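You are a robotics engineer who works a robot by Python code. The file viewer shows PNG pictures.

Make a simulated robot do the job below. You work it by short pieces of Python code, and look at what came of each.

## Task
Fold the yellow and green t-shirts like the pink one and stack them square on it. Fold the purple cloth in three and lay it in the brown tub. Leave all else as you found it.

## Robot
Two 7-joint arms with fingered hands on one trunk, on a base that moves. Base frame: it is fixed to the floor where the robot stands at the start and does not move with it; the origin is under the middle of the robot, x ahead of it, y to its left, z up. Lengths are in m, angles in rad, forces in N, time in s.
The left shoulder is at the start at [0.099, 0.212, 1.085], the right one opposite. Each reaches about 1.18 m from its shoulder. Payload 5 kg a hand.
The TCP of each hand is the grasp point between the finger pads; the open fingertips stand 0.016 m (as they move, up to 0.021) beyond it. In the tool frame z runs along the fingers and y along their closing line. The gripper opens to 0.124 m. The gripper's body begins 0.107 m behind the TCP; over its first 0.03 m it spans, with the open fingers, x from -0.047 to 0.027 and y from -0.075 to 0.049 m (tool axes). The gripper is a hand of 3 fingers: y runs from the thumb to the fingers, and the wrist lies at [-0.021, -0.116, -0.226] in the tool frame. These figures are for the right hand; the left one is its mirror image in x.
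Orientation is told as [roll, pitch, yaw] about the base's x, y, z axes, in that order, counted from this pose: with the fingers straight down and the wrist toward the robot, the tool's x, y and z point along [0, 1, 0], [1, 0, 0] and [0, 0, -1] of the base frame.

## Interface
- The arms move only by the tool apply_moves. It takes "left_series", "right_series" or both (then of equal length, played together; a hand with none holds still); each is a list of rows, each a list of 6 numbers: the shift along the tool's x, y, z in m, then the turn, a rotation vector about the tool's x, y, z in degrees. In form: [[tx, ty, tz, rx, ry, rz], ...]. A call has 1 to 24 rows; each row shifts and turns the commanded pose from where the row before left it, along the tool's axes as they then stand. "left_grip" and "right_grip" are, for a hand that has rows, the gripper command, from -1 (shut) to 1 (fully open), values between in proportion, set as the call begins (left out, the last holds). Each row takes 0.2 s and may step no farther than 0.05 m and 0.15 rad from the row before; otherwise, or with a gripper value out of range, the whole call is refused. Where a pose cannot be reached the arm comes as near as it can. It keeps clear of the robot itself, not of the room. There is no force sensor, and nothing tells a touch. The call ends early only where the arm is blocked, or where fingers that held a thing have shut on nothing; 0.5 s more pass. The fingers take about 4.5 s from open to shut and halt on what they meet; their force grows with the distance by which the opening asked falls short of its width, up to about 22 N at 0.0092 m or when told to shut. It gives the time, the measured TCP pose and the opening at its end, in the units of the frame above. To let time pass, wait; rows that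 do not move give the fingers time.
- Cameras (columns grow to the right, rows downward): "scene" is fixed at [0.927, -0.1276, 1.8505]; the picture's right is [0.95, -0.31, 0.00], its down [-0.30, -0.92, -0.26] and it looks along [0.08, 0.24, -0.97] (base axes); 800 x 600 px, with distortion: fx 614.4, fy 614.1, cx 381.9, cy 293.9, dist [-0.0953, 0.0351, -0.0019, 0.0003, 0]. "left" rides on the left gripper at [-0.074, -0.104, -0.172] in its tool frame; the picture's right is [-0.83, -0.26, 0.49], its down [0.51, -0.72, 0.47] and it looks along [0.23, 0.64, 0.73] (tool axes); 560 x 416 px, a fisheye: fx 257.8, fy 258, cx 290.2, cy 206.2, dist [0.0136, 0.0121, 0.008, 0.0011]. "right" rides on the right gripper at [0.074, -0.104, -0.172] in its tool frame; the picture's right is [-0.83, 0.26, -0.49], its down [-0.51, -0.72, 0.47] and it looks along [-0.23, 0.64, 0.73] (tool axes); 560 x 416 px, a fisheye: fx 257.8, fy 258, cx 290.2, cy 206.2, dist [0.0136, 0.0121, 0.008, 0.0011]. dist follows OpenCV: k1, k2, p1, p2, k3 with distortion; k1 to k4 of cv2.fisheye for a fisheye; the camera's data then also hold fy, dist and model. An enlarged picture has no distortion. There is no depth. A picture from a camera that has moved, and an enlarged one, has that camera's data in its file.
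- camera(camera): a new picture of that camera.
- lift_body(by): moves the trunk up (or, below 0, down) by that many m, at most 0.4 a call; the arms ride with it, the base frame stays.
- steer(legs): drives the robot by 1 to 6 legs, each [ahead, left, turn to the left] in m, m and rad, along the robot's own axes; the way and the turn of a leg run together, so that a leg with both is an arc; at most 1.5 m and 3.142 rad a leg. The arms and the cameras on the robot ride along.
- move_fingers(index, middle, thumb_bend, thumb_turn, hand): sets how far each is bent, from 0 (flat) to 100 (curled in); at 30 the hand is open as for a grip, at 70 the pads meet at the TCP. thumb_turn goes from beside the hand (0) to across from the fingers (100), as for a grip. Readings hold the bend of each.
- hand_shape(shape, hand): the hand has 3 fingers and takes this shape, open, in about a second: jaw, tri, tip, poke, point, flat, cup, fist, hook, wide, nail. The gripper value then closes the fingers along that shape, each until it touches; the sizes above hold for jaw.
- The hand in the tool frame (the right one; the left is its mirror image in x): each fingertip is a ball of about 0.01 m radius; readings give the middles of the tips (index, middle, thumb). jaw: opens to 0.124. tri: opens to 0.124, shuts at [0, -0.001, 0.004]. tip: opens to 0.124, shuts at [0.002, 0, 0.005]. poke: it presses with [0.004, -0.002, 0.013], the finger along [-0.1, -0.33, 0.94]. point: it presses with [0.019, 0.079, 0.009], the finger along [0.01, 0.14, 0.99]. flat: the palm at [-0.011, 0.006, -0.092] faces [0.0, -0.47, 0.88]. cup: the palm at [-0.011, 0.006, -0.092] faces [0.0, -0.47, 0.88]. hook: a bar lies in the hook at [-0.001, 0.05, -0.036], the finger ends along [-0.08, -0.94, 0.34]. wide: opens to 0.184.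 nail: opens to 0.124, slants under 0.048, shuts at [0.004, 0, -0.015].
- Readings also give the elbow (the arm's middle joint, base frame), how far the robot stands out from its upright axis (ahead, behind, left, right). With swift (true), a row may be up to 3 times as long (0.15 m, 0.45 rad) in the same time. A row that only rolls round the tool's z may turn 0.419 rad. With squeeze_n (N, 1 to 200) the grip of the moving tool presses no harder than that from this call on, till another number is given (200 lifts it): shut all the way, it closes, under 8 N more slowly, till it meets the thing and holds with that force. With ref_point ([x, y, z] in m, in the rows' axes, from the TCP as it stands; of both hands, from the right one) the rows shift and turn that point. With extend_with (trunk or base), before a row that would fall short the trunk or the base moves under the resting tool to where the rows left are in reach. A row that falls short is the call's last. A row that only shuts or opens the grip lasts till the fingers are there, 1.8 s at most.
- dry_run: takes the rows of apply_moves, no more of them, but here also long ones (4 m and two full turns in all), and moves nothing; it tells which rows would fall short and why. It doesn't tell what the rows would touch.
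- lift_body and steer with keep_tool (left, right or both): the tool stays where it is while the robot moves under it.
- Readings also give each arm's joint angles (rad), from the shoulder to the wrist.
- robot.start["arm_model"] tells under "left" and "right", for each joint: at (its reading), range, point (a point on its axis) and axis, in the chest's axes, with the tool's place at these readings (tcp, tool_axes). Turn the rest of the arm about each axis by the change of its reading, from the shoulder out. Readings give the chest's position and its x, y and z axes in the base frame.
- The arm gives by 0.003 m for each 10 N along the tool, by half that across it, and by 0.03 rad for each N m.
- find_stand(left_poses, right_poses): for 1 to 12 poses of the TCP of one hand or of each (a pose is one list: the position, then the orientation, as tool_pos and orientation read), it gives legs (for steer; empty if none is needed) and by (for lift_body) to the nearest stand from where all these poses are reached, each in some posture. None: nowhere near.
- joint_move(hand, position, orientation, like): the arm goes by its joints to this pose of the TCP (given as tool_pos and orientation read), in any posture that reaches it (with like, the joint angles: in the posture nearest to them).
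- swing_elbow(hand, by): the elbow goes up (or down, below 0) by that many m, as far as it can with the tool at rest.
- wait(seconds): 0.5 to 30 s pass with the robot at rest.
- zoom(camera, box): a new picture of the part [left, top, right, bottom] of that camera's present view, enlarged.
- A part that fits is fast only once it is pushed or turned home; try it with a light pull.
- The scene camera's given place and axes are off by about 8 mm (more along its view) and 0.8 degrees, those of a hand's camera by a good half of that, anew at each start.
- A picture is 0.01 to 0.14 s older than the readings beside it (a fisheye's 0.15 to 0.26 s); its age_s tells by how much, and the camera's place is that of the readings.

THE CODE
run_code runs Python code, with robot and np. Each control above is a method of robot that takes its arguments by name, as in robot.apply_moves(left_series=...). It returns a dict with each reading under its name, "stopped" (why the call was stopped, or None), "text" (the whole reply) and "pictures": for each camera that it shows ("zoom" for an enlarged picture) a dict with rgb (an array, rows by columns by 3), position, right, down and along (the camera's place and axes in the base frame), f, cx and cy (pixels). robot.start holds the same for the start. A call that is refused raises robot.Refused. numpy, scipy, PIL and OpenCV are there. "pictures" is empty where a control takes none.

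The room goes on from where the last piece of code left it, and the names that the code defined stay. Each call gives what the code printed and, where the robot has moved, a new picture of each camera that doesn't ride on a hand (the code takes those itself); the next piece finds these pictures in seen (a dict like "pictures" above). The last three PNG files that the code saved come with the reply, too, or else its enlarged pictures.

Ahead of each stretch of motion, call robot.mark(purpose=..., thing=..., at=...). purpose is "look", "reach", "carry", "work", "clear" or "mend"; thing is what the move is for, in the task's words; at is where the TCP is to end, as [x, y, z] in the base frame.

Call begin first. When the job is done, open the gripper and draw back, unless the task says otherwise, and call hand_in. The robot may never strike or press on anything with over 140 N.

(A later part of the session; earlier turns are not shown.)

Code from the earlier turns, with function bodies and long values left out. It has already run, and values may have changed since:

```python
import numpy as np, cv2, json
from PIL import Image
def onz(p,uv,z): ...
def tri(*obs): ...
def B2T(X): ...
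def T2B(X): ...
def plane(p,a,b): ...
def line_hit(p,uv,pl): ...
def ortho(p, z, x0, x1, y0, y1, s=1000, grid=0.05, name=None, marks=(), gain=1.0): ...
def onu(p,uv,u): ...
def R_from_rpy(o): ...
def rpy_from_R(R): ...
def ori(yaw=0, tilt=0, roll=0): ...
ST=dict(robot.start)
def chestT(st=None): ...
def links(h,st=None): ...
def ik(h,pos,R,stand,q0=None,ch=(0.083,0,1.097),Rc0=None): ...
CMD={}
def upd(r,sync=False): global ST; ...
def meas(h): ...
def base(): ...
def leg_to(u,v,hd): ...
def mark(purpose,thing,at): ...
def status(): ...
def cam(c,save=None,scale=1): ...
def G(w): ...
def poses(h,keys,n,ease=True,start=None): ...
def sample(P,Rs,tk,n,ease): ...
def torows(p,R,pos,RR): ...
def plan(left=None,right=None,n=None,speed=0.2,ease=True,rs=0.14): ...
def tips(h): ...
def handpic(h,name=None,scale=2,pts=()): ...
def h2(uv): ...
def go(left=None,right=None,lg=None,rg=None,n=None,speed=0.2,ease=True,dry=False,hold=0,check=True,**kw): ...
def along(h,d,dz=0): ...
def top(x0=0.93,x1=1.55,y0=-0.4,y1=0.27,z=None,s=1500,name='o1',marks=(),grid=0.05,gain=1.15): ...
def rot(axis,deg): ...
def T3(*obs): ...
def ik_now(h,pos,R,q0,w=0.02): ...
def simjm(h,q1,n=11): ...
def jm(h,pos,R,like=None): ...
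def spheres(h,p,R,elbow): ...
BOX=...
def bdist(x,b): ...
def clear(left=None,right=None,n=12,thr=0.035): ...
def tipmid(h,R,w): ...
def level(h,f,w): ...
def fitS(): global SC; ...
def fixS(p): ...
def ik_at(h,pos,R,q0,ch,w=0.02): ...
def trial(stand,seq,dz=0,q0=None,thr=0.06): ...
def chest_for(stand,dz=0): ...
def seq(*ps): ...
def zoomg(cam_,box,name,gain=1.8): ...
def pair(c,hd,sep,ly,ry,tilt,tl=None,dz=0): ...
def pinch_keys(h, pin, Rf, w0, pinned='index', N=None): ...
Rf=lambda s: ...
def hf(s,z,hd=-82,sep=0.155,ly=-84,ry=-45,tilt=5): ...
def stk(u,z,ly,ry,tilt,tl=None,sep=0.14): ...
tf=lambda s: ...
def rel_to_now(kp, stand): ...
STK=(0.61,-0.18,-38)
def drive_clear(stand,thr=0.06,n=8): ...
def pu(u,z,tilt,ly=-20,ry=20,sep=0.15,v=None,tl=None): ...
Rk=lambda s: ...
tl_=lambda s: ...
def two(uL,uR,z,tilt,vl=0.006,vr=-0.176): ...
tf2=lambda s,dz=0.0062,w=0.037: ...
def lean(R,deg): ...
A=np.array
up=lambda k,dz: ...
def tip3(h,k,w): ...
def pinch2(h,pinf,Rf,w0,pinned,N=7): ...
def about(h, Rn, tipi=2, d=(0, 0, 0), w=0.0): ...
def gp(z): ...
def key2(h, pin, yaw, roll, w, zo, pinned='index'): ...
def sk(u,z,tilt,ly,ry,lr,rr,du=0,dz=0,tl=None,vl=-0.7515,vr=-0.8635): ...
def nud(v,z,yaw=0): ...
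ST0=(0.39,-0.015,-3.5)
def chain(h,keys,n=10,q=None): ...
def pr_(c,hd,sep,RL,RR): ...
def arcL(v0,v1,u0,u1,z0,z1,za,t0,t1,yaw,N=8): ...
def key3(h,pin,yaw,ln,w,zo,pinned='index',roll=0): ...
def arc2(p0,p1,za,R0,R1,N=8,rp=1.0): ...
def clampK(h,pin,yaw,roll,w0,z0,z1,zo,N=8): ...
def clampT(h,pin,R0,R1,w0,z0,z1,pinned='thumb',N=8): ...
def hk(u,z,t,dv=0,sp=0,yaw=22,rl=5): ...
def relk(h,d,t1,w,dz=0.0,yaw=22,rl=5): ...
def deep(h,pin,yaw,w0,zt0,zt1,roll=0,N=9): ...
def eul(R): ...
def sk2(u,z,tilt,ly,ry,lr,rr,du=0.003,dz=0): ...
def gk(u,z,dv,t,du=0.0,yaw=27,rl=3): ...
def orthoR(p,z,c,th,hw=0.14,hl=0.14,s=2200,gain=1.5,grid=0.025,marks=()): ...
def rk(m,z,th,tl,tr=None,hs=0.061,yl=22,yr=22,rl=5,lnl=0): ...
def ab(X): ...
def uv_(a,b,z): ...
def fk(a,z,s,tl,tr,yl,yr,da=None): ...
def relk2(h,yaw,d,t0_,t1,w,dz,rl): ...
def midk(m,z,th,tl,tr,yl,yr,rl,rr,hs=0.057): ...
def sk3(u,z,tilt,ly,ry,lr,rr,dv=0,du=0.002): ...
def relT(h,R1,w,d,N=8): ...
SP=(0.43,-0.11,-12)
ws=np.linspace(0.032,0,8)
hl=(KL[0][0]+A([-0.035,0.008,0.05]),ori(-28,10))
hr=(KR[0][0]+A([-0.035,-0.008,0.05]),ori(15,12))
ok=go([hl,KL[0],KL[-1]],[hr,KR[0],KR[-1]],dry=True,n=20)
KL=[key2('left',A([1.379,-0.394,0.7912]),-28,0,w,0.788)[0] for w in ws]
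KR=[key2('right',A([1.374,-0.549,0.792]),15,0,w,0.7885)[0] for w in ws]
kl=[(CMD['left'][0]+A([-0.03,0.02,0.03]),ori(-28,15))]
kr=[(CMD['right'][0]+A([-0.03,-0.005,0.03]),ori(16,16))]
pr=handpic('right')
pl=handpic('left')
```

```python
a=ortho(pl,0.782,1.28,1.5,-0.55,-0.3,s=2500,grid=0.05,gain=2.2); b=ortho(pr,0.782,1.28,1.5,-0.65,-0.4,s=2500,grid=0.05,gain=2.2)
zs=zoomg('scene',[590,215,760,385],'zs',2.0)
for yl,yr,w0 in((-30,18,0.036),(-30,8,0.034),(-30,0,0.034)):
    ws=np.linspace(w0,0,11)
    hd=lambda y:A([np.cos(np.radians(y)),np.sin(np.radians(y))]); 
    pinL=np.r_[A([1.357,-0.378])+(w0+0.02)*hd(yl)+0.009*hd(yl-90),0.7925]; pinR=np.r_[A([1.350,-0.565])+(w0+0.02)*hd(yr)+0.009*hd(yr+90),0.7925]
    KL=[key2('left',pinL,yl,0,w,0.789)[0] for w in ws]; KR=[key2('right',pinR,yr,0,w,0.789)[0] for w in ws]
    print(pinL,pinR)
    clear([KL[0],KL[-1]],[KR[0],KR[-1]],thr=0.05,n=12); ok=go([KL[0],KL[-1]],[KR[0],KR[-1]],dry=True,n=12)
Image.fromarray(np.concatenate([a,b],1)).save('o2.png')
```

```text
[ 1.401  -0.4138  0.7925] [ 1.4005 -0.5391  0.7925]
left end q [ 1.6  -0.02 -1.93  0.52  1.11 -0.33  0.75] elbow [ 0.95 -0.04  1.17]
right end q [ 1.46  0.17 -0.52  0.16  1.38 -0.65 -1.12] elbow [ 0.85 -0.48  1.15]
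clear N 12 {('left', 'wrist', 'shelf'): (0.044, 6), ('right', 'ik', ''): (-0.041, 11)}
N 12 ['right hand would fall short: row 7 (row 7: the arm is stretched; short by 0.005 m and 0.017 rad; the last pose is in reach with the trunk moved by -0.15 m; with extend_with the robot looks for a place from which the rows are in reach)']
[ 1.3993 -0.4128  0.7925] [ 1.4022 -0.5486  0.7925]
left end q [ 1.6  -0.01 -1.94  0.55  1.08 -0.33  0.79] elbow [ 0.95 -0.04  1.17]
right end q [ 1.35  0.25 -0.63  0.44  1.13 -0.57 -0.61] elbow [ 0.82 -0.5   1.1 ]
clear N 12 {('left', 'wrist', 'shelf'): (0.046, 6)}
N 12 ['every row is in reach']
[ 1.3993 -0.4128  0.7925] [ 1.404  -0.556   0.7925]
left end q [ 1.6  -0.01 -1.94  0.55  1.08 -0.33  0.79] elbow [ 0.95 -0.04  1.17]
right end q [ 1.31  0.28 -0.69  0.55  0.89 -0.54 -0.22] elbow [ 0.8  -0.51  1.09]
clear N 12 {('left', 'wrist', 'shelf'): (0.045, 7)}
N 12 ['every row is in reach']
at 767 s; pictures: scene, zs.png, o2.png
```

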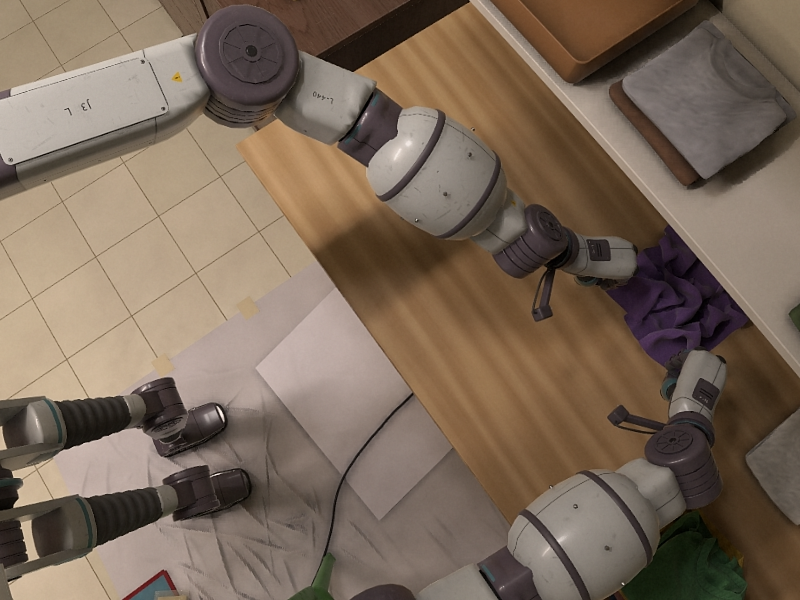

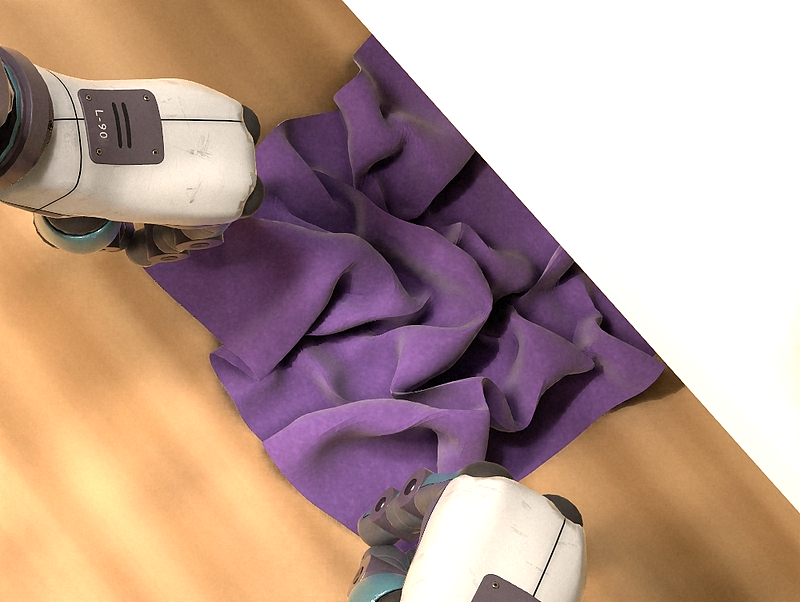

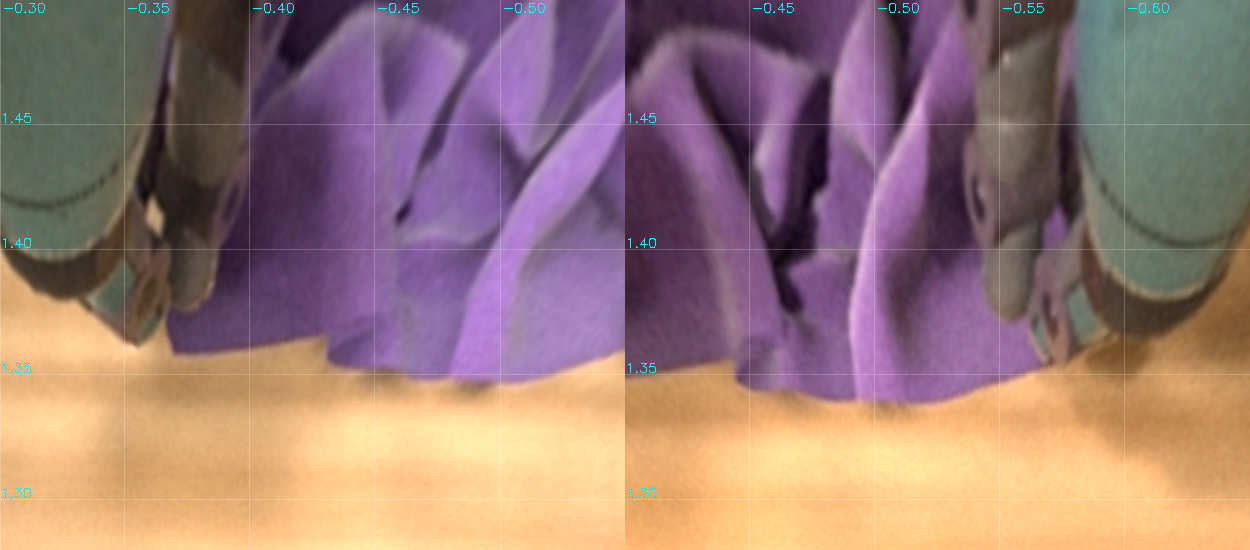

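```python
import inspect
status()
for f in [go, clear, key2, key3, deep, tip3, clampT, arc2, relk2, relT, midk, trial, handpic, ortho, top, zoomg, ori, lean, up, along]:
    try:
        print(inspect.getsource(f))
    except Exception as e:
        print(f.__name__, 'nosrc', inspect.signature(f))
```

```text
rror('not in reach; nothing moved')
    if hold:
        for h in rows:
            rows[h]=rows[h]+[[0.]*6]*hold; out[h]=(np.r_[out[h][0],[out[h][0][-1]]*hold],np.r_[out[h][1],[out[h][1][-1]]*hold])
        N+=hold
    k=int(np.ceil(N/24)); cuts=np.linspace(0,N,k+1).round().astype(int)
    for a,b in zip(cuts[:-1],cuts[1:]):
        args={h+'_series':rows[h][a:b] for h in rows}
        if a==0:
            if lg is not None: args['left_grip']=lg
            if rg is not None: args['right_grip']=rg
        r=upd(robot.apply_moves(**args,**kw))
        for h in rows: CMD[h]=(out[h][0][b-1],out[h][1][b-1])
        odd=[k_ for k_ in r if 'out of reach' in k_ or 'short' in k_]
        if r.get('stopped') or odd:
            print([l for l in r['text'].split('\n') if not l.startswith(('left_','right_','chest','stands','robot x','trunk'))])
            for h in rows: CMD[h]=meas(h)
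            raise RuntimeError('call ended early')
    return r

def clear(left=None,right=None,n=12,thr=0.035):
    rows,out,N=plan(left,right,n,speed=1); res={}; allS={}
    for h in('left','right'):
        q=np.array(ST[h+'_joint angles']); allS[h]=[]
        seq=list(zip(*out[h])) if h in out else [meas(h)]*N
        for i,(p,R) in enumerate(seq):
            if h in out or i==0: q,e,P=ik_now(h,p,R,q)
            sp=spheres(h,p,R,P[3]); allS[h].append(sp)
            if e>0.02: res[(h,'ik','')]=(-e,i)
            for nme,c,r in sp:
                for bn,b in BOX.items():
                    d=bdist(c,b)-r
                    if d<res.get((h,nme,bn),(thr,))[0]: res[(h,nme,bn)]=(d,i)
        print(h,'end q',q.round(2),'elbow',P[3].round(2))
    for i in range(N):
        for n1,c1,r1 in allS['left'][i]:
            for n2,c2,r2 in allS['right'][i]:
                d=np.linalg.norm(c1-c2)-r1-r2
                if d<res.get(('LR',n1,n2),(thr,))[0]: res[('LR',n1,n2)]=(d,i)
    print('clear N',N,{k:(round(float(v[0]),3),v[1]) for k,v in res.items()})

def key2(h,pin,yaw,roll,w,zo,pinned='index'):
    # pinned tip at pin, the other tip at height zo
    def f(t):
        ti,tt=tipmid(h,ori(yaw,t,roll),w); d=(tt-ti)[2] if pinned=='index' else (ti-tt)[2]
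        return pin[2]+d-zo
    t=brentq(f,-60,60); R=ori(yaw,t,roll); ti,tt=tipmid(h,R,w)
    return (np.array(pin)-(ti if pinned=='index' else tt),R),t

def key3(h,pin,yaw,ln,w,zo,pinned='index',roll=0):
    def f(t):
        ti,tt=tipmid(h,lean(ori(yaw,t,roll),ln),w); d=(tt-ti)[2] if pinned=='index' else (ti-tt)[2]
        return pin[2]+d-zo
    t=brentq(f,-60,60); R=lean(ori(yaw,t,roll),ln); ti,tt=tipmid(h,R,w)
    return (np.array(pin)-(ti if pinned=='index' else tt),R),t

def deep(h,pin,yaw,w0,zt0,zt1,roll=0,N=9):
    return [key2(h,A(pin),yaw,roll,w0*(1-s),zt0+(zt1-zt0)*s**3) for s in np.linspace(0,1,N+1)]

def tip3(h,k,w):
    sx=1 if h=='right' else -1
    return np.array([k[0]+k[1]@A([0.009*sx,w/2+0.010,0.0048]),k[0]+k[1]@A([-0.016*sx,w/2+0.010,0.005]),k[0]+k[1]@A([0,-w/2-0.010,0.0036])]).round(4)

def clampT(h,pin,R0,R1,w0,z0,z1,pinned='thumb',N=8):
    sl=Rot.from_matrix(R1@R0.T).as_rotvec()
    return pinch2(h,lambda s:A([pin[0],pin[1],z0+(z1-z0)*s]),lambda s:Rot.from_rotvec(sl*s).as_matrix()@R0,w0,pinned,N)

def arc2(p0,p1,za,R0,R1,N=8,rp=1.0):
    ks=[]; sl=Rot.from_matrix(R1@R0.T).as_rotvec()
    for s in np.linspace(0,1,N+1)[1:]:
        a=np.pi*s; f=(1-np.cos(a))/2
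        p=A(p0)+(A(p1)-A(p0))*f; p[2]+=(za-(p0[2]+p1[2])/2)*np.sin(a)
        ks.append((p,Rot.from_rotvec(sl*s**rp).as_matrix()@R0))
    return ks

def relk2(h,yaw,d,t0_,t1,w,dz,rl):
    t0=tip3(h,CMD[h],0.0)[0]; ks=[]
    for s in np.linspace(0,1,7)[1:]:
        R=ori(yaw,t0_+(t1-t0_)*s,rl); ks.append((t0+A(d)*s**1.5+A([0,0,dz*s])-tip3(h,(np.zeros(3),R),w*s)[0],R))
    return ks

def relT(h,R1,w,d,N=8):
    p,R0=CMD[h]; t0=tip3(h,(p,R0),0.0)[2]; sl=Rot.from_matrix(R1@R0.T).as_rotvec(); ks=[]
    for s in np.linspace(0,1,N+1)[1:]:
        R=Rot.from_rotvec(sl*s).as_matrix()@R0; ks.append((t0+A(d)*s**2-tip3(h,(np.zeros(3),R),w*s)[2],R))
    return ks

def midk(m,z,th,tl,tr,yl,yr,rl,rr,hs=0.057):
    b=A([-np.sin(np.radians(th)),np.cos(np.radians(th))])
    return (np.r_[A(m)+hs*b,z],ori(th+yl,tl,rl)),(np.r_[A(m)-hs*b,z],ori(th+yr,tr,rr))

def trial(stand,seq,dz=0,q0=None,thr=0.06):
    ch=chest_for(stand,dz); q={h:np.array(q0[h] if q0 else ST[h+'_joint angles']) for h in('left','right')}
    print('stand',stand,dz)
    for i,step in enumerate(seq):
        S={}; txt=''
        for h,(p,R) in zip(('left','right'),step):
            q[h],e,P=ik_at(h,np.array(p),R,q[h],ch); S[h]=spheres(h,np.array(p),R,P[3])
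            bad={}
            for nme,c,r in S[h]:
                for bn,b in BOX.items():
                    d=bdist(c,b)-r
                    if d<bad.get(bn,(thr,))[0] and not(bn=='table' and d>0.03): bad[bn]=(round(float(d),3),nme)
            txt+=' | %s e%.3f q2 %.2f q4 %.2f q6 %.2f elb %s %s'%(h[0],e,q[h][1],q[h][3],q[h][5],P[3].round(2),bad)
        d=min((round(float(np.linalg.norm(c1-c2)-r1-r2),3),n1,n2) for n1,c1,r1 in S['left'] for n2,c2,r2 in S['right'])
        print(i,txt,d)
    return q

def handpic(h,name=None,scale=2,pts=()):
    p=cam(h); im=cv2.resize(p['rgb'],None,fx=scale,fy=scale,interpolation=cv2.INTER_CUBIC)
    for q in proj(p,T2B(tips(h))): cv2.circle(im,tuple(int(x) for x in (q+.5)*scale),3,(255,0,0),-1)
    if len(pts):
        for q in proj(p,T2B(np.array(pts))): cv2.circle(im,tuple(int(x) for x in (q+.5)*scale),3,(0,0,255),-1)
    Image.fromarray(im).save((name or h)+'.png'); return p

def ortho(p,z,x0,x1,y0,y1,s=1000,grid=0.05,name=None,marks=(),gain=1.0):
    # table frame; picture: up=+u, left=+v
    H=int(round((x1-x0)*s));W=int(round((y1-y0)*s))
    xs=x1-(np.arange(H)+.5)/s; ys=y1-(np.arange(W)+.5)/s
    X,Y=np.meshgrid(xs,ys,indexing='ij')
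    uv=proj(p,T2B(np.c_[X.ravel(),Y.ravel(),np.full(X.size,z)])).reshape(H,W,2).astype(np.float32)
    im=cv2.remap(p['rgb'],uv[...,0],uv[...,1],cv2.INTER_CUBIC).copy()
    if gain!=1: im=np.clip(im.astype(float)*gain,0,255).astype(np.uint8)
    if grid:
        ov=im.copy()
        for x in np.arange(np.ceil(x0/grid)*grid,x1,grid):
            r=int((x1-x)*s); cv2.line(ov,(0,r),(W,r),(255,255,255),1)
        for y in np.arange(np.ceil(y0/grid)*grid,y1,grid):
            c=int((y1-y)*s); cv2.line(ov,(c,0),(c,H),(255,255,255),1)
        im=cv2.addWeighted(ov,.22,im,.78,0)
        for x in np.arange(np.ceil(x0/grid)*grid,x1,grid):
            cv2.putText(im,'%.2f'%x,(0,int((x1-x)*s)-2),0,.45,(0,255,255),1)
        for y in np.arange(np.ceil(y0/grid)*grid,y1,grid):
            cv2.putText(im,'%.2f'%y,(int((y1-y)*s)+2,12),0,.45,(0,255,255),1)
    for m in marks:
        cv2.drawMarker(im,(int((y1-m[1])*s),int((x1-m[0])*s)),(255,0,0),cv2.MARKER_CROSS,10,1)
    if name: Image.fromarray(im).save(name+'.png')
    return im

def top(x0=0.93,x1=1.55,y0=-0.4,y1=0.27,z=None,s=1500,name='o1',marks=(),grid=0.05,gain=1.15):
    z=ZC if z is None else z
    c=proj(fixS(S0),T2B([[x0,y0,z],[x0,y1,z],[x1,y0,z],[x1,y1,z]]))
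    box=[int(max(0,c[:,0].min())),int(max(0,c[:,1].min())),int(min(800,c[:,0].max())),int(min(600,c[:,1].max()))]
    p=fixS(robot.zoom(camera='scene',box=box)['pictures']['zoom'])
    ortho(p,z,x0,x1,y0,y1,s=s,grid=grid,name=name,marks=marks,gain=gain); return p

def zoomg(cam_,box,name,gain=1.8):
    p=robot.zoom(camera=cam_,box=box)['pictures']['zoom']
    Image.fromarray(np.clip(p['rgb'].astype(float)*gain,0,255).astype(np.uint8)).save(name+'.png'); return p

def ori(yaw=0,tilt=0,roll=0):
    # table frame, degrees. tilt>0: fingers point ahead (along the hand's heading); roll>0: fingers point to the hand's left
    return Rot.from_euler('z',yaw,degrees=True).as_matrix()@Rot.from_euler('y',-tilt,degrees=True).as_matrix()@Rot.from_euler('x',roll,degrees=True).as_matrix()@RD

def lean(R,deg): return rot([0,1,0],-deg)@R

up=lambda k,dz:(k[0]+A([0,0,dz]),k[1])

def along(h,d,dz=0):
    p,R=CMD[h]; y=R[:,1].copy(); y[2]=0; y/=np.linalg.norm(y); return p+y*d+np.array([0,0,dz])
at 767 s; pictures: none, as the robot has not moved
```

```python
status()
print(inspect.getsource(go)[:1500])
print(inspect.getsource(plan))
pl=handpic('left'); pr=handpic('right')
ol=ortho(pl,0.783,1.28,1.60,-0.65,-0.30,s=2000,gain=1.8)
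orr=ortho(pr,0.783,1.28,1.60,-0.65,-0.30,s=2000,gain=1.8)
Image.fromarray(np.hstack([ol,orr])).save('o2.png')
```

```text
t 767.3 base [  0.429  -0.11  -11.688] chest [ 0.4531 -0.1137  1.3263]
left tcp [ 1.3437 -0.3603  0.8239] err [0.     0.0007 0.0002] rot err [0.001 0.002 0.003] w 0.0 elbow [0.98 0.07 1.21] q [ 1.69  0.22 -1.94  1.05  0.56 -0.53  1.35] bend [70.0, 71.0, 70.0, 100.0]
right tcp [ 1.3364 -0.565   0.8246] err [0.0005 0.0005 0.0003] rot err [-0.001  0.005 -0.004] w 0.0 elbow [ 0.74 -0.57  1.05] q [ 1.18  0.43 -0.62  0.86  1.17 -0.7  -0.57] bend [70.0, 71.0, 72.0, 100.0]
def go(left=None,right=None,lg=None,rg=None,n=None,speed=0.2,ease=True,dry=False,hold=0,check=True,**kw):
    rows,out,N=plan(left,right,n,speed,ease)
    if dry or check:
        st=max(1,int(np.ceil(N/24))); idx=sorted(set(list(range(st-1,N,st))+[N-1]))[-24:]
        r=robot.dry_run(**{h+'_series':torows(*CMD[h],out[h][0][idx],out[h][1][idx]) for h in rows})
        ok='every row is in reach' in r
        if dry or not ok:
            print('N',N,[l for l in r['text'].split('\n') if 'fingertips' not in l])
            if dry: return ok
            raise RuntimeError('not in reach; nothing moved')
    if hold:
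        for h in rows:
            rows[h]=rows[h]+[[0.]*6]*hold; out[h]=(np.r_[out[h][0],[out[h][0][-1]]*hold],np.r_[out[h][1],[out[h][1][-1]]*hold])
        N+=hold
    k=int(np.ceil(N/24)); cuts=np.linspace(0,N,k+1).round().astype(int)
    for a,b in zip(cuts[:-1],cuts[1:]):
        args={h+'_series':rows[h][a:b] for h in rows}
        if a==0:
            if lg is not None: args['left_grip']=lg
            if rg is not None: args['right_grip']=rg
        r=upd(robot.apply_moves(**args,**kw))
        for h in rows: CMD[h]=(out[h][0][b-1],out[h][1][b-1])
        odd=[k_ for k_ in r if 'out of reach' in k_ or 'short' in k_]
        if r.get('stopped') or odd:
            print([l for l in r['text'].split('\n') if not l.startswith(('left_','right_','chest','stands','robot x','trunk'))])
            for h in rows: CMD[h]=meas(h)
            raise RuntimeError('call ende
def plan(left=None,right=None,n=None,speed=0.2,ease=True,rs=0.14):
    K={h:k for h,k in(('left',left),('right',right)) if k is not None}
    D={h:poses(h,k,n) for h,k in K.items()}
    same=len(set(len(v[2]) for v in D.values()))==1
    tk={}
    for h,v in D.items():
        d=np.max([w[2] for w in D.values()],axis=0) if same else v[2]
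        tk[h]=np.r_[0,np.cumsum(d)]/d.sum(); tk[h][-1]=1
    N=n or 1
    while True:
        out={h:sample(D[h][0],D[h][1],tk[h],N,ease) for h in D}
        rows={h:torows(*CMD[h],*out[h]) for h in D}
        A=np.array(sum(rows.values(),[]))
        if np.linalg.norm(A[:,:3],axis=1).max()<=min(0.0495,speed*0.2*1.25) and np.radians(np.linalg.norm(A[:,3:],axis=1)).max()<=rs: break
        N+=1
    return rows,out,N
at 767 s; pictures: left.png, right.png, o2.png
```

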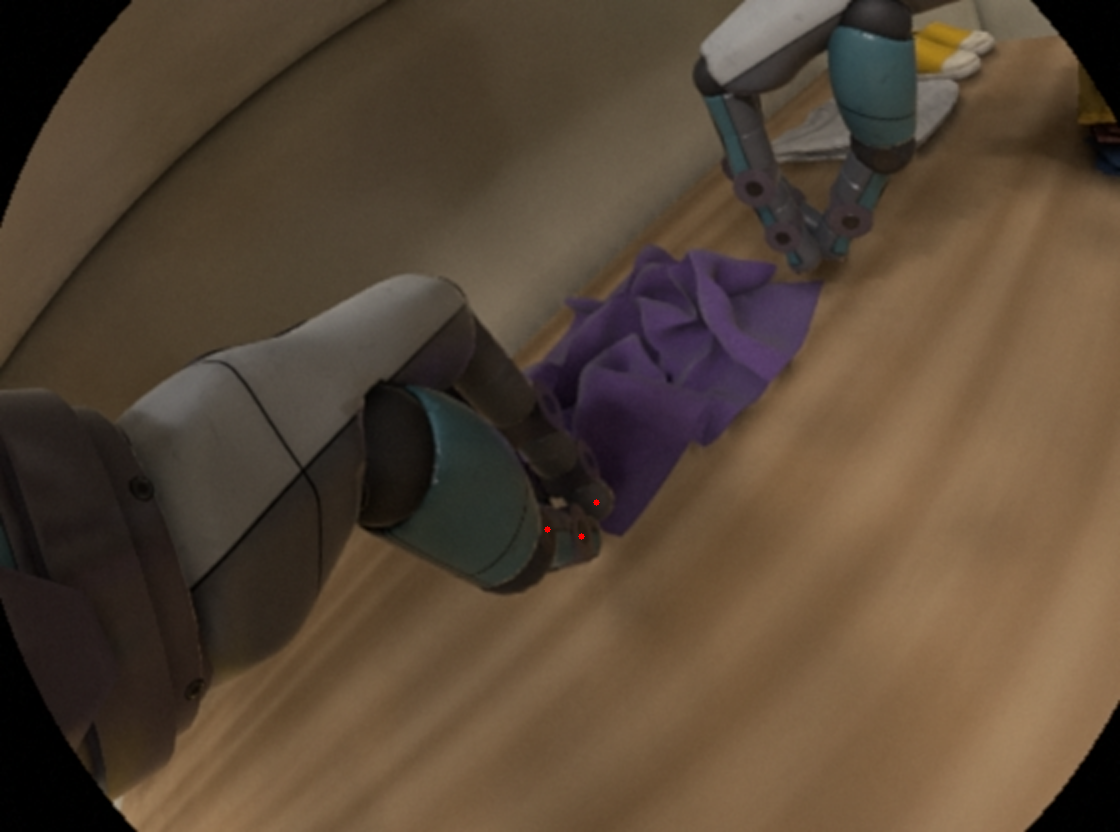

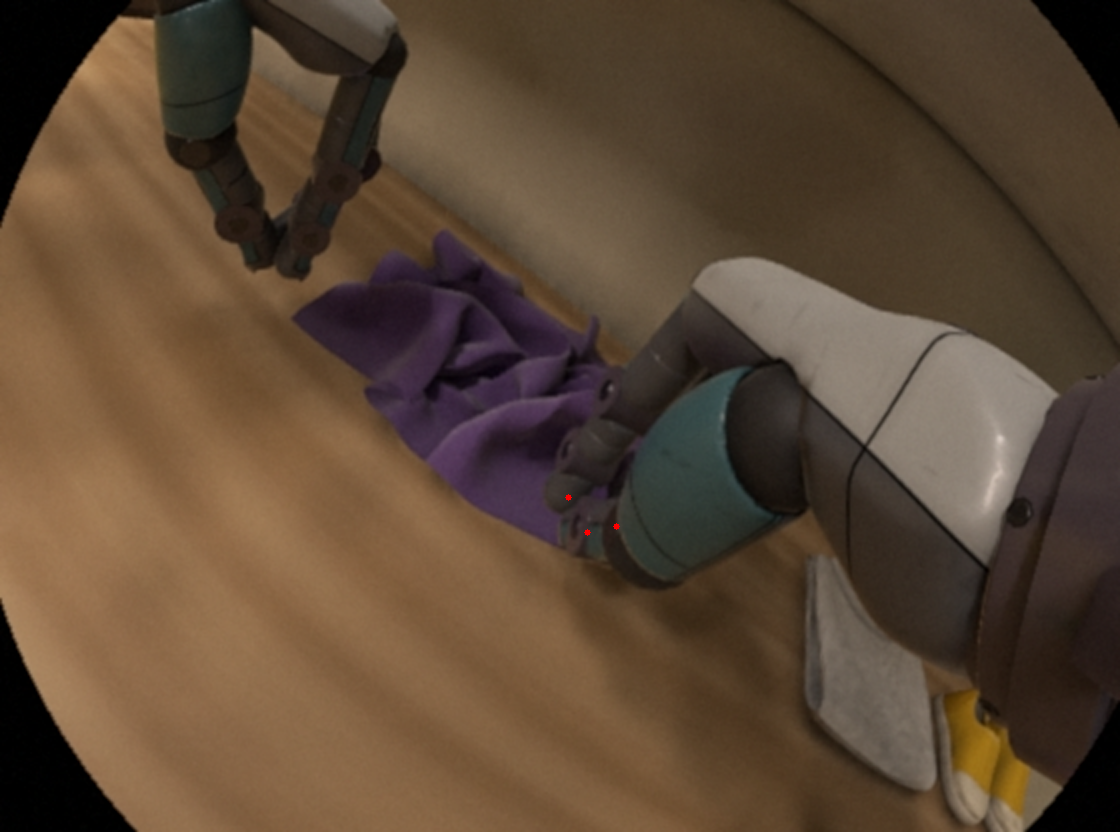

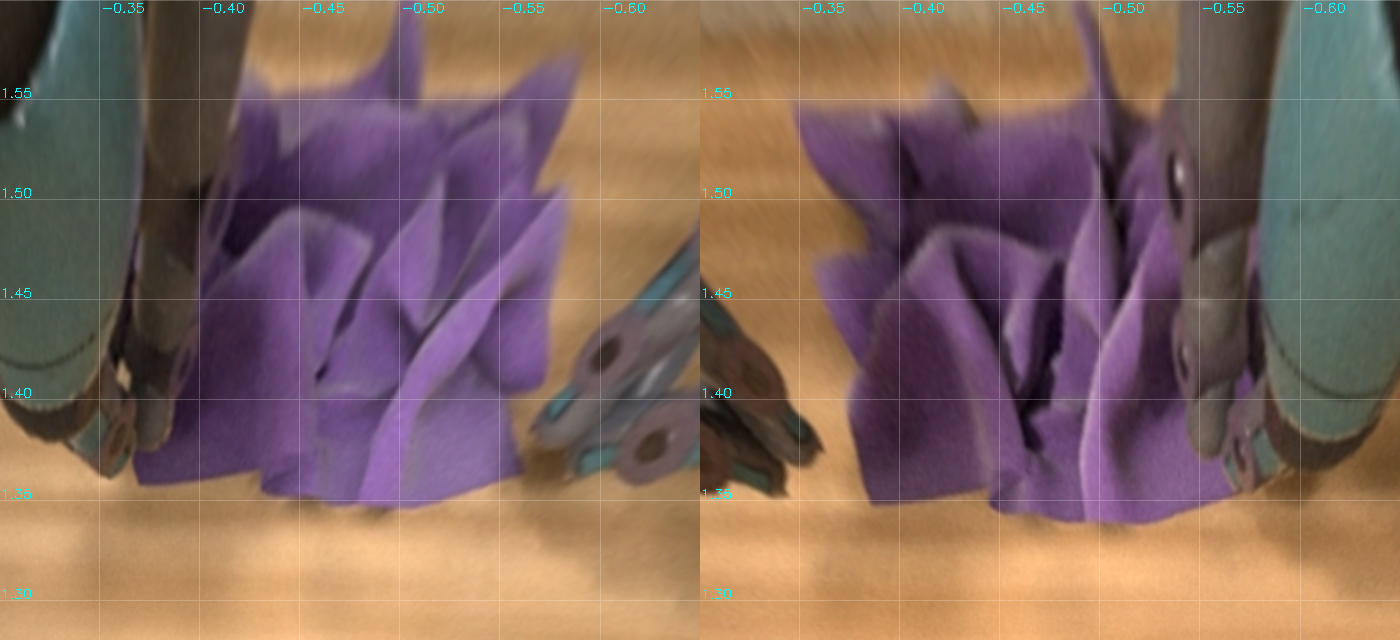

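```python
dl=deep('left',(1.411,-0.416,0.7925),-30,0.036,0.7895,0.7895,N=10)
for yaw,pin in[(25,(1.411,-0.535,0.7925)),(18,(1.414,-0.541,0.7925))]:
    dr=deep('right',pin,yaw,0.036,0.7895,0.7895,N=10)
    print(tip3('left',dl[0][0],0.036),dl[0][1],dl[-1][1]); print(tip3('right',dr[0][0],0.036),dr[0][1],dr[-1][1])
    for st,dz in[((0.429,-0.11,-11.7),0),((0.48,-0.12,-11.7),0),((0.429,-0.11,-11.7),-0.08)]:
        trial(st,[(dl[0][0],dr[0][0]),(dl[-1][0],dr[-1][0])],dz)
print(BOX)
```

```text
[[ 1.411  -0.416   0.7925]
 [ 1.4235 -0.3944  0.7923]
 [ 1.3671 -0.3802  0.7895]] 4.297760159952337 12.044952474154611
[[ 1.411  -0.535   0.7925]
 [ 1.4216 -0.5577  0.7923]
 [ 1.3641 -0.5668  0.7895]] 4.297760159952337 12.044952474154611
stand (0.429, -0.11, -11.7) 0
0  | l e0.005 q2 -0.12 q4 0.27 q6 -0.54 elb [ 0.93 -0.09  1.15] {'shelf': (0.035, 'wrist')} | r e0.218 q2 0.17 q4 0.16 q6 -0.75 elb [ 0.86 -0.48  1.16] {'shelf': (0.041, 'wrist')} (0.084, 'knuckle', 'knuckle')
1  | l e0.000 q2 -0.09 q4 0.34 q6 -0.40 elb [ 0.93 -0.08  1.14] {'shelf': (0.057, 'wrist')} | r e0.222 q2 0.17 q4 0.16 q6 -0.68 elb [ 0.85 -0.48  1.15] {} (0.08, 'knuckle', 'knuckle')
stand (0.48, -0.12, -11.7) 0
0  | l e0.001 q2 0.10 q4 0.80 q6 -0.55 elb [ 1.02 -0.    1.19] {'shelf': (0.035, 'wrist')} | r e0.000 q2 0.31 q4 0.55 q6 -0.87 elb [ 0.85 -0.54  1.1 ] {'shelf': (0.041, 'wrist')} (0.084, 'knuckle', 'knuckle')
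1  | l e0.000 q2 0.11 q4 0.82 q6 -0.47 elb [1.02 0.01 1.17] {'shelf': (0.057, 'wrist')} | r e0.000 q2 0.29 q4 0.54 q6 -0.79 elb [ 0.85 -0.53  1.08] {} (0.08, 'knuckle', 'knuckle')
stand (0.429, -0.11, -11.7) -0.08
0  | l e0.001 q2 0.07 q4 0.70 q6 -0.65 elb [ 0.98 -0.01  1.13] {'shelf': (0.035, 'wrist')} | r e0.002 q2 0.21 q4 0.28 q6 -0.92 elb [ 0.86 -0.5   1.1 ] {'shelf': (0.041, 'wrist')} (0.084, 'knuckle', 'knuckle')
1  | l e0.000 q2 0.09 q4 0.74 q6 -0.53 elb [ 0.98 -0.    1.12] {'shelf': (0.057, 'wrist')} | r e0.000 q2 0.23 q4 0.32 q6 -0.84 elb [ 0.85 -0.5   1.08] {} (0.08, 'knuckle', 'knuckle')
[[ 1.411  -0.416   0.7925]
 [ 1.4235 -0.3944  0.7923]
 [ 1.3671 -0.3802  0.7895]] 4.297760159952337 12.044952474154611
[[ 1.414  -0.541   0.7925]
 [ 1.4217 -0.5648  0.7923]
 [ 1.3636 -0.5668  0.7895]] 4.297760159952337 12.044952474154611
stand (0.429, -0.11, -11.7) 0
0  | l e0.005 q2 -0.12 q4 0.27 q6 -0.54 elb [ 0.93 -0.09  1.15] {'shelf': (0.035, 'wrist')} | r e0.149 q2 0.16 q4 0.16 q6 -0.70 elb [ 0.86 -0.47  1.16] {'shelf': (0.045, 'wrist')} (0.08, 'cam', 'cam')
1  | l e0.000 q2 -0.09 q4 0.34 q6 -0.40 elb [ 0.93 -0.08  1.14] {'shelf': (0.057, 'wrist')} | r e0.147 q2 0.16 q4 0.16 q6 -0.62 elb [ 0.85 -0.47  1.15] {} (0.083, 'cam', 'cam')
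stand (0.48, -0.12, -11.7) 0
0  | l e0.001 q2 0.10 q4 0.80 q6 -0.55 elb [ 1.02 -0.    1.19] {'shelf': (0.035, 'wrist')} | r e0.000 q2 0.34 q4 0.65 q6 -0.82 elb [ 0.84 -0.55  1.09] {'shelf': (0.045, 'wrist')} (0.08, 'cam', 'cam')
1  | l e0.000 q2 0.11 q4 0.82 q6 -0.47 elb [1.02 0.01 1.17] {'shelf': (0.057, 'wrist')} | r e0.000 q2 0.33 q4 0.65 q6 -0.71 elb [ 0.83 -0.55  1.07] {} (0.083, 'cam', 'cam')
stand (0.429, -0.11, -11.7) -0.08
0  | l e0.001 q2 0.07 q4 0.70 q6 -0.65 elb [ 0.98 -0.01  1.13] {'shelf': (0.035, 'wrist')} | r e0.000 q2 0.28 q4 0.48 q6 -0.88 elb [ 0.84 -0.52  1.07] {'shelf': (0.045, 'wrist')} (0.08, 'cam', 'cam')
1  | l e0.000 q2 0.09 q4 0.74 q6 -0.53 elb [ 0.98 -0.    1.12] {'shelf': (0.057, 'wrist')} | r e0.000 q2 0.28 q4 0.51 q6 -0.78 elb [ 0.83 -0.52  1.05] {} (0.083, 'cam', 'cam')
{'shelf': ([1.338, -2, 1.09], [1.6, 0.25, 1.112]), 'table': ([0.962, -1.08, 0.73], [1.6, 0.25, 0.772]), 'wall': ([1.59, -3, 0], [2, 3, 3]), 'dresser': ([1.08, 0.3, 0], [1.6, 1.3, 0.81]), 'pole': ([0.775, -1.013, 0], [0.795, -0.993, 2.2]), 'chair': ([0.15, -0.95, 0], [0.62, -0.45, 0.82]), 'printer': ([1.04, -1.08, 0.77], [1.2, -0.95, 0.87]), 'tub': ([1.345, -0.15, 1.11], [1.58, 0.24, 1.162]), 'shelfstack': ([1.37, -0.37, 1.11], [1.58, -0.16, 1.16]), 'upper': ([1.31, -2, 1.47], [1.6, 0.3, 1.52])}
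at 767 s; pictures: none, as the robot has not moved
```

```python
print(STK,ST0,SP); print({k:v for k,v in ST.items() if 'stand' in k})
drive_clear((0.478,-0.115,-11.7))
dr=deep('right',(1.4125,-0.538,0.7925),22,0.036,0.7895,0.7895,N=10)
trial((0.478,-0.115,-11.7),[(dl[0][0],dr[0][0]),(dl[-1][0],dr[-1][0])],0)
Image.fromarray(seen['scene']['rgb']).resize((1600,1200)).save('s.png')
```

```text
(0.61, -0.18, -38) (0.39, -0.015, -3.5) (0.43, -0.11, -12)
{'stands out': [1.04, 0.26, 0.38, 0.49]}
drive [ 0.049  0.005 -0.   ] {('left', 'tcp', 'table'): (0.032, np.float64(1.0)), ('right', 'tcp', 'table'): (0.033, np.float64(1.0)), ('left', 'wrist', 'shelf'): (0.058, np.float64(1.0))}
stand (0.478, -0.115, -11.7) 0
0  | l e0.001 q2 0.08 q4 0.78 q6 -0.55 elb [ 1.02 -0.    1.18] {'shelf': (0.035, 'wrist')} | r e0.000 q2 0.31 q4 0.55 q6 -0.85 elb [ 0.85 -0.54  1.1 ] {'shelf': (0.043, 'wrist')} (0.087, 'knuckle', 'knuckle')
1  | l e0.000 q2 0.10 q4 0.79 q6 -0.47 elb [1.01 0.   1.17] {'shelf': (0.057, 'wrist')} | r e0.000 q2 0.30 q4 0.56 q6 -0.76 elb [ 0.84 -0.53  1.08] {} (0.083, 'knuckle', 'knuckle')
at 767 s; pictures: s.png
```

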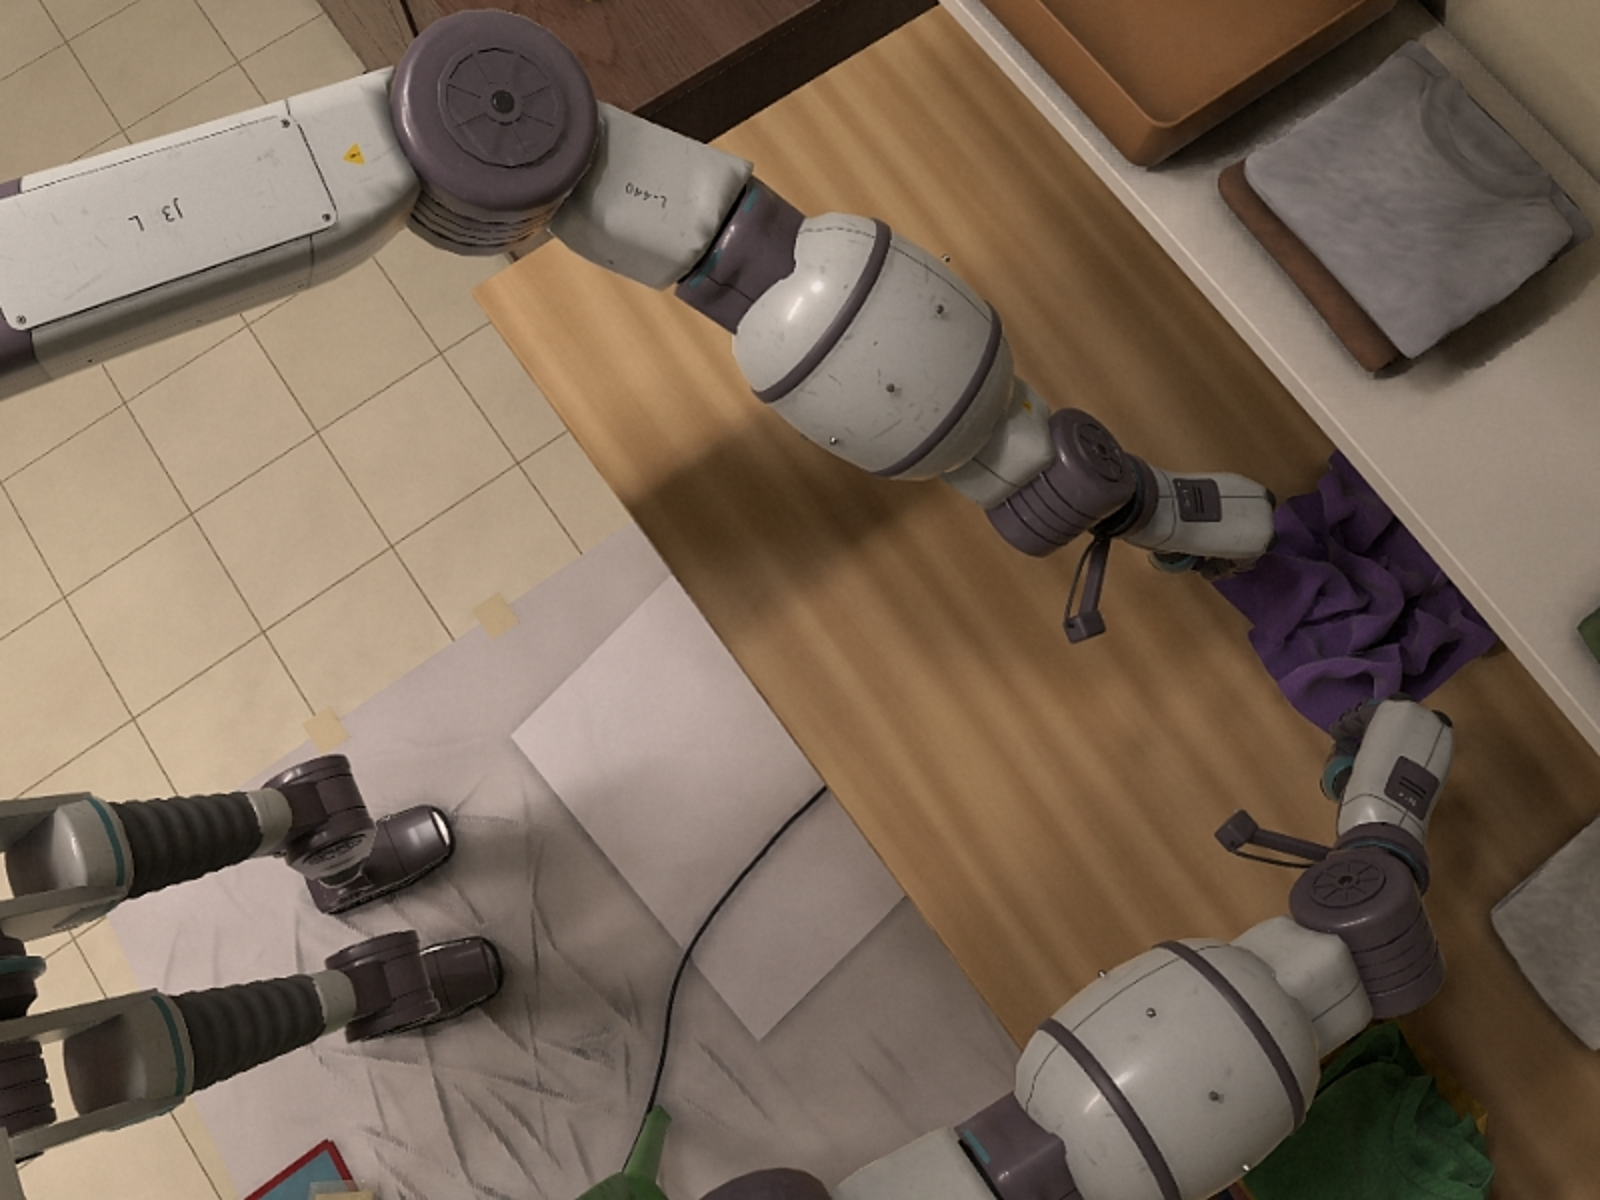

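```python
mark('mend','purple cloth',dl[0][0][0])
upd(robot.steer(legs=[leg_to(0.478,-0.115,-11.7)],keep_tool='both'),True)
status()
kl=[up(dl[0][0],0.026)]; kr=[up(dr[0][0],0.026)]
clear(kl,kr); print(go(kl,kr,dry=True))
pl=handpic('left'); pr=handpic('right')
ol=ortho(pl,0.783,1.28,1.60,-0.65,-0.30,s=2000,gain=1.8,marks=tip3('left',dl[0][0],0.036))
orr=ortho(pr,0.783,1.28,1.60,-0.65,-0.30,s=2000,gain=1.8,marks=tip3('right',dr[0][0],0.036))
Image.fromarray(np.hstack([ol,orr])).save('o2.png')
```

```text
t 769.8 base [  0.478  -0.112 -11.918] chest [ 0.5025 -0.12    1.3267]
left tcp [ 1.3437 -0.3605  0.8243] err [0. 0. 0.] rot err [0. 0. 0.] w 0.0 elbow [1.03 0.1  1.21] q [ 1.68  0.3  -1.91  1.25  0.44 -0.65  1.44] bend [70.0, 71.0, 70.0, 100.0]
right tcp [ 1.3368 -0.5653  0.8249] err [0. 0. 0.] rot err [0. 0. 0.] w 0.0 elbow [ 0.73 -0.61  1.03] q [ 1.07  0.53 -0.62  1.1   1.09 -0.71 -0.41] bend [70.0, 71.0, 71.0, 100.0]
left end q [ 1.71  0.09 -1.97  0.84  1.14 -0.54  0.84] elbow [ 1.03 -0.    1.22]
right end q [ 1.33  0.34 -0.68  0.64  1.17 -0.88 -0.67] elbow [ 0.84 -0.55  1.1 ]
clear N 12 {('left', 'wrist', 'shelf'): (0.015, 11), ('right', 'wrist', 'shelf'): (0.024, 11)}
N 2 ['every row is in reach']
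True
at 770 s; pictures: scene, left.png, right.png, o2.png
```

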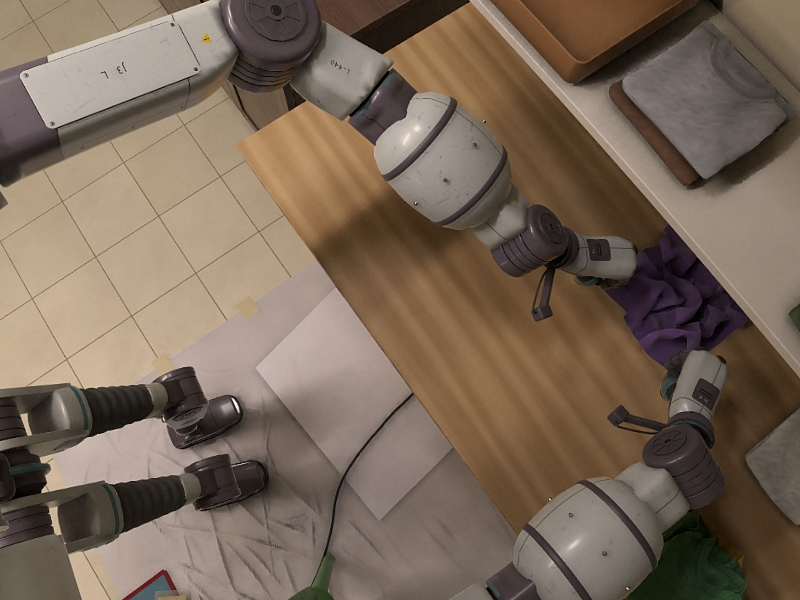

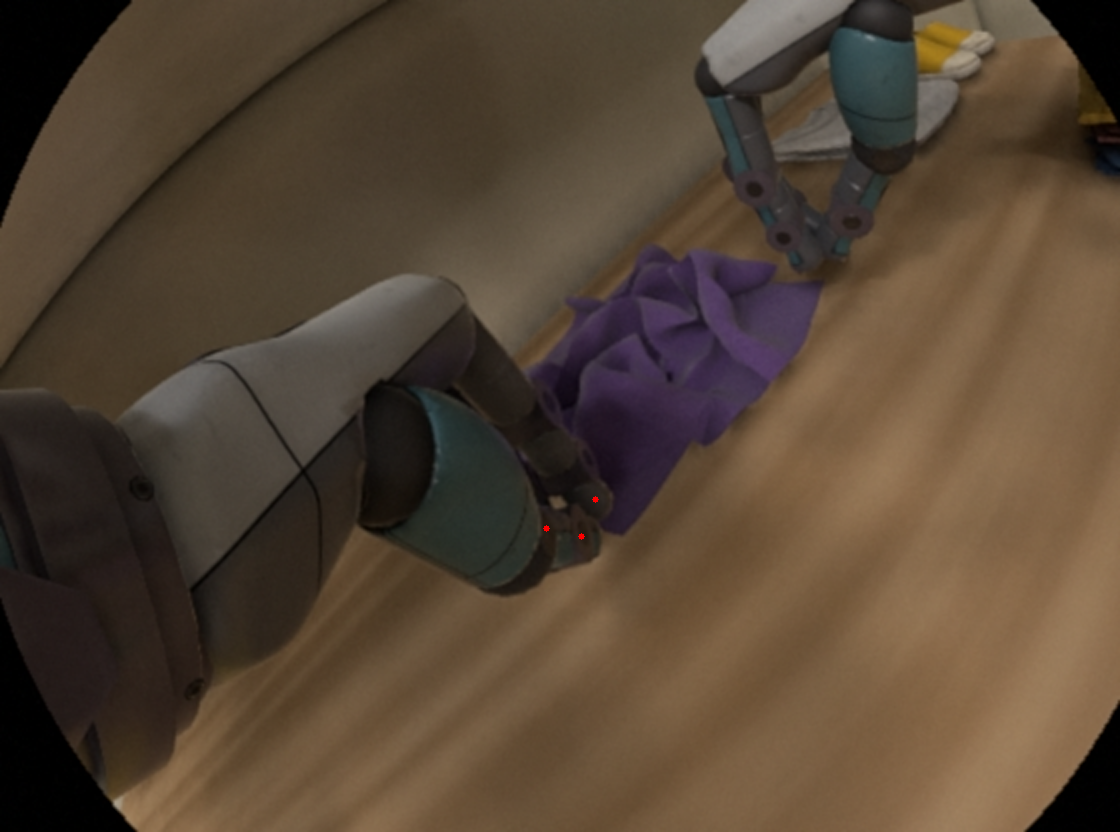

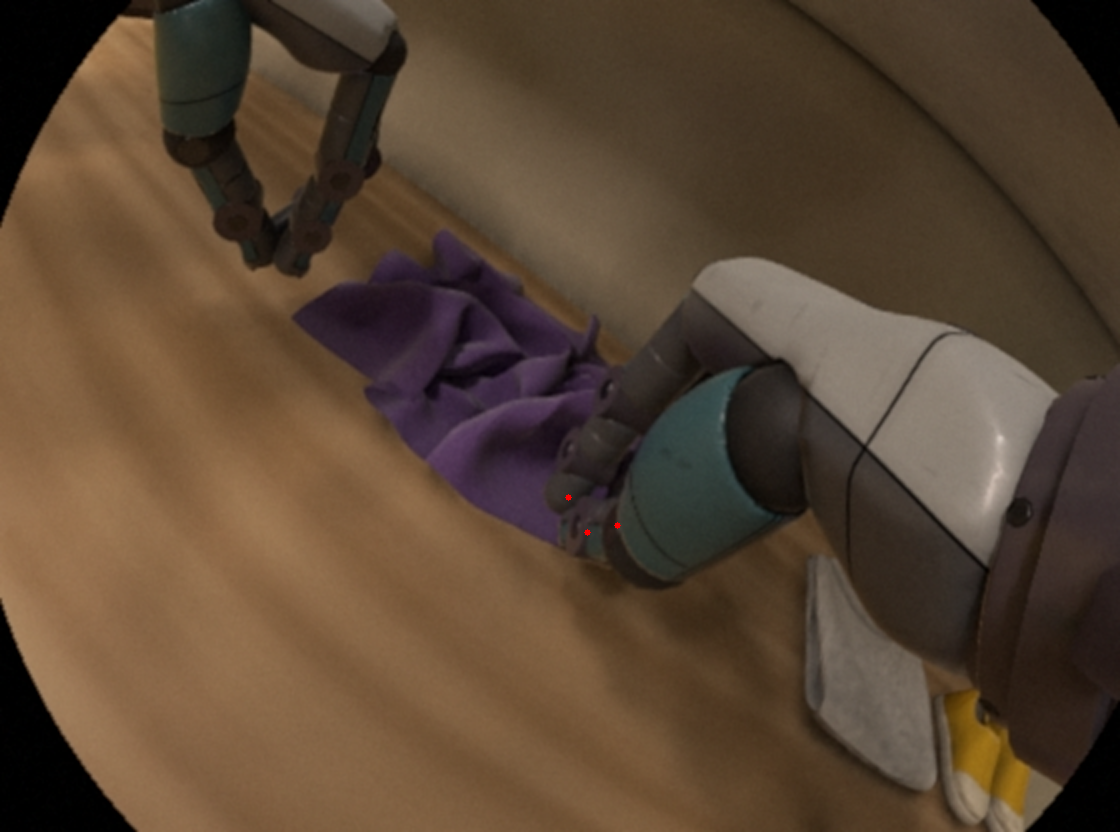

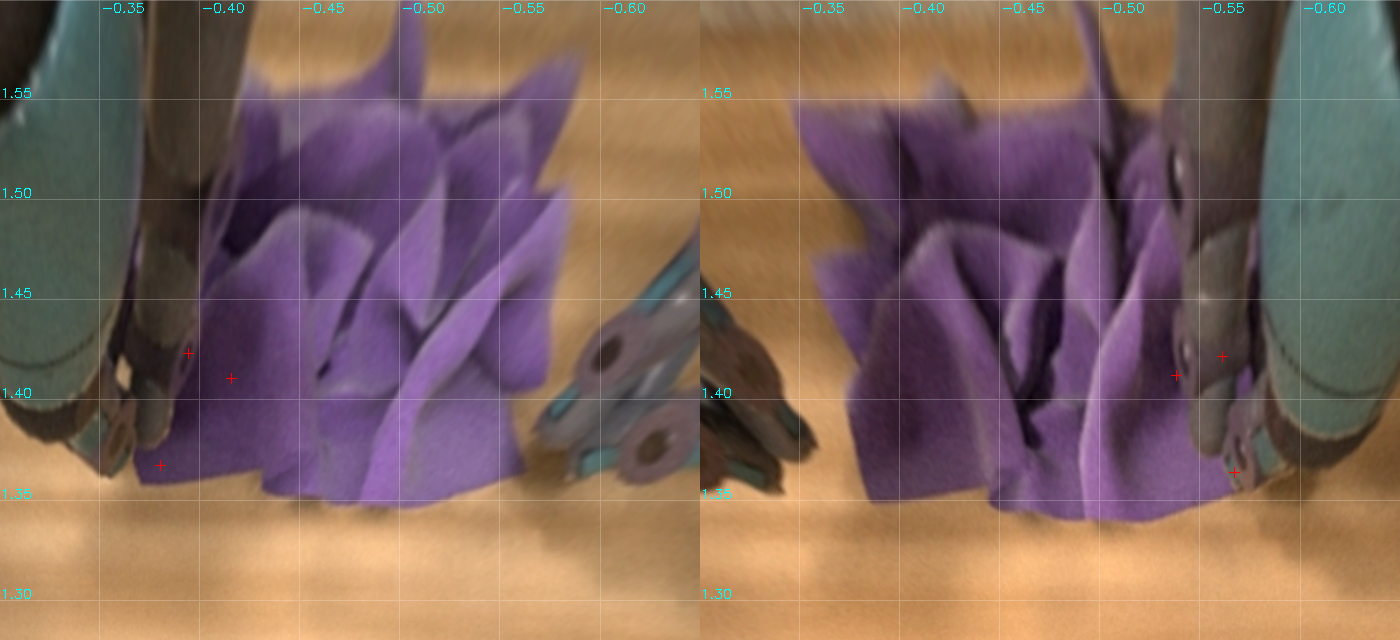

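```python
def thumbkey(h,pt,R,w):
    return (A(pt)-tip3(h,(np.zeros(3),R),w)[2],R)
tl0=tip3('left',dl[0][0],0.036)[2]; tr0=tip3('right',dr[0][0],0.036)[2]
kl=[thumbkey('left',tl0+A([0,0,0.018]),ori(-30,16),0.036)]
kr=[thumbkey('right',tr0+A([0,0,0.018]),ori(22,16),0.036)]
clear(kl,kr)
go(kl,kr,G(0.036),G(0.036),n=7,hold=1)
status(); print(tips('left').round(4),tips('right').round(4))
pl=handpic('left'); pr=handpic('right')
ol=ortho(pl,0.783,1.28,1.60,-0.65,-0.30,s=2000,gain=1.8,marks=tip3('left',dl[0][0],0.036))
orr=ortho(pr,0.783,1.28,1.60,-0.65,-0.30,s=2000,gain=1.8,marks=tip3('right',dr[0][0],0.036))
Image.fromarray(np.hstack([ol,orr])).save('o2.png')
```

```text
left end q [ 1.67  0.18 -1.94  1.    0.54 -0.49  1.35] elbow [1.03 0.04 1.2 ]
right end q [ 1.21  0.4  -0.6   0.78  1.29 -0.74 -0.78] elbow [ 0.8  -0.57  1.06]
clear N 12 {}
t 771.8 base [  0.478  -0.112 -11.918] chest [ 0.5025 -0.1197  1.3266]
left tcp [ 1.3898 -0.3926  0.8191] err [0.0002 0.0006 0.0004] rot err [-0.001  0.006 -0.002] w 0.0354 elbow [1.03 0.04 1.2 ] q [ 1.67  0.18 -1.94  1.    0.55 -0.49  1.34] bend [58.0, 58.0, 58.0, 100.0]
right tcp [ 1.3873 -0.5566  0.8189] err [-0.0007  0.001   0.0002] rot err [ 0.004 -0.     0.   ] w 0.0354 elbow [ 0.8  -0.57  1.06] q [ 1.2   0.4  -0.6   0.79  1.3  -0.74 -0.78] bend [58.0, 59.0, 59.0, 100.0]
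[[ 1.4103 -0.4133  0.8221]
 [ 1.4221 -0.3933  0.8207]
 [ 1.3665 -0.3785  0.8094]] [[ 1.4091 -0.5383  0.8218]
 [ 1.418  -0.5591  0.8224]
 [ 1.3617 -0.5665  0.8078]]
at 772 s; pictures: scene, left.png, right.png, o2.png
```

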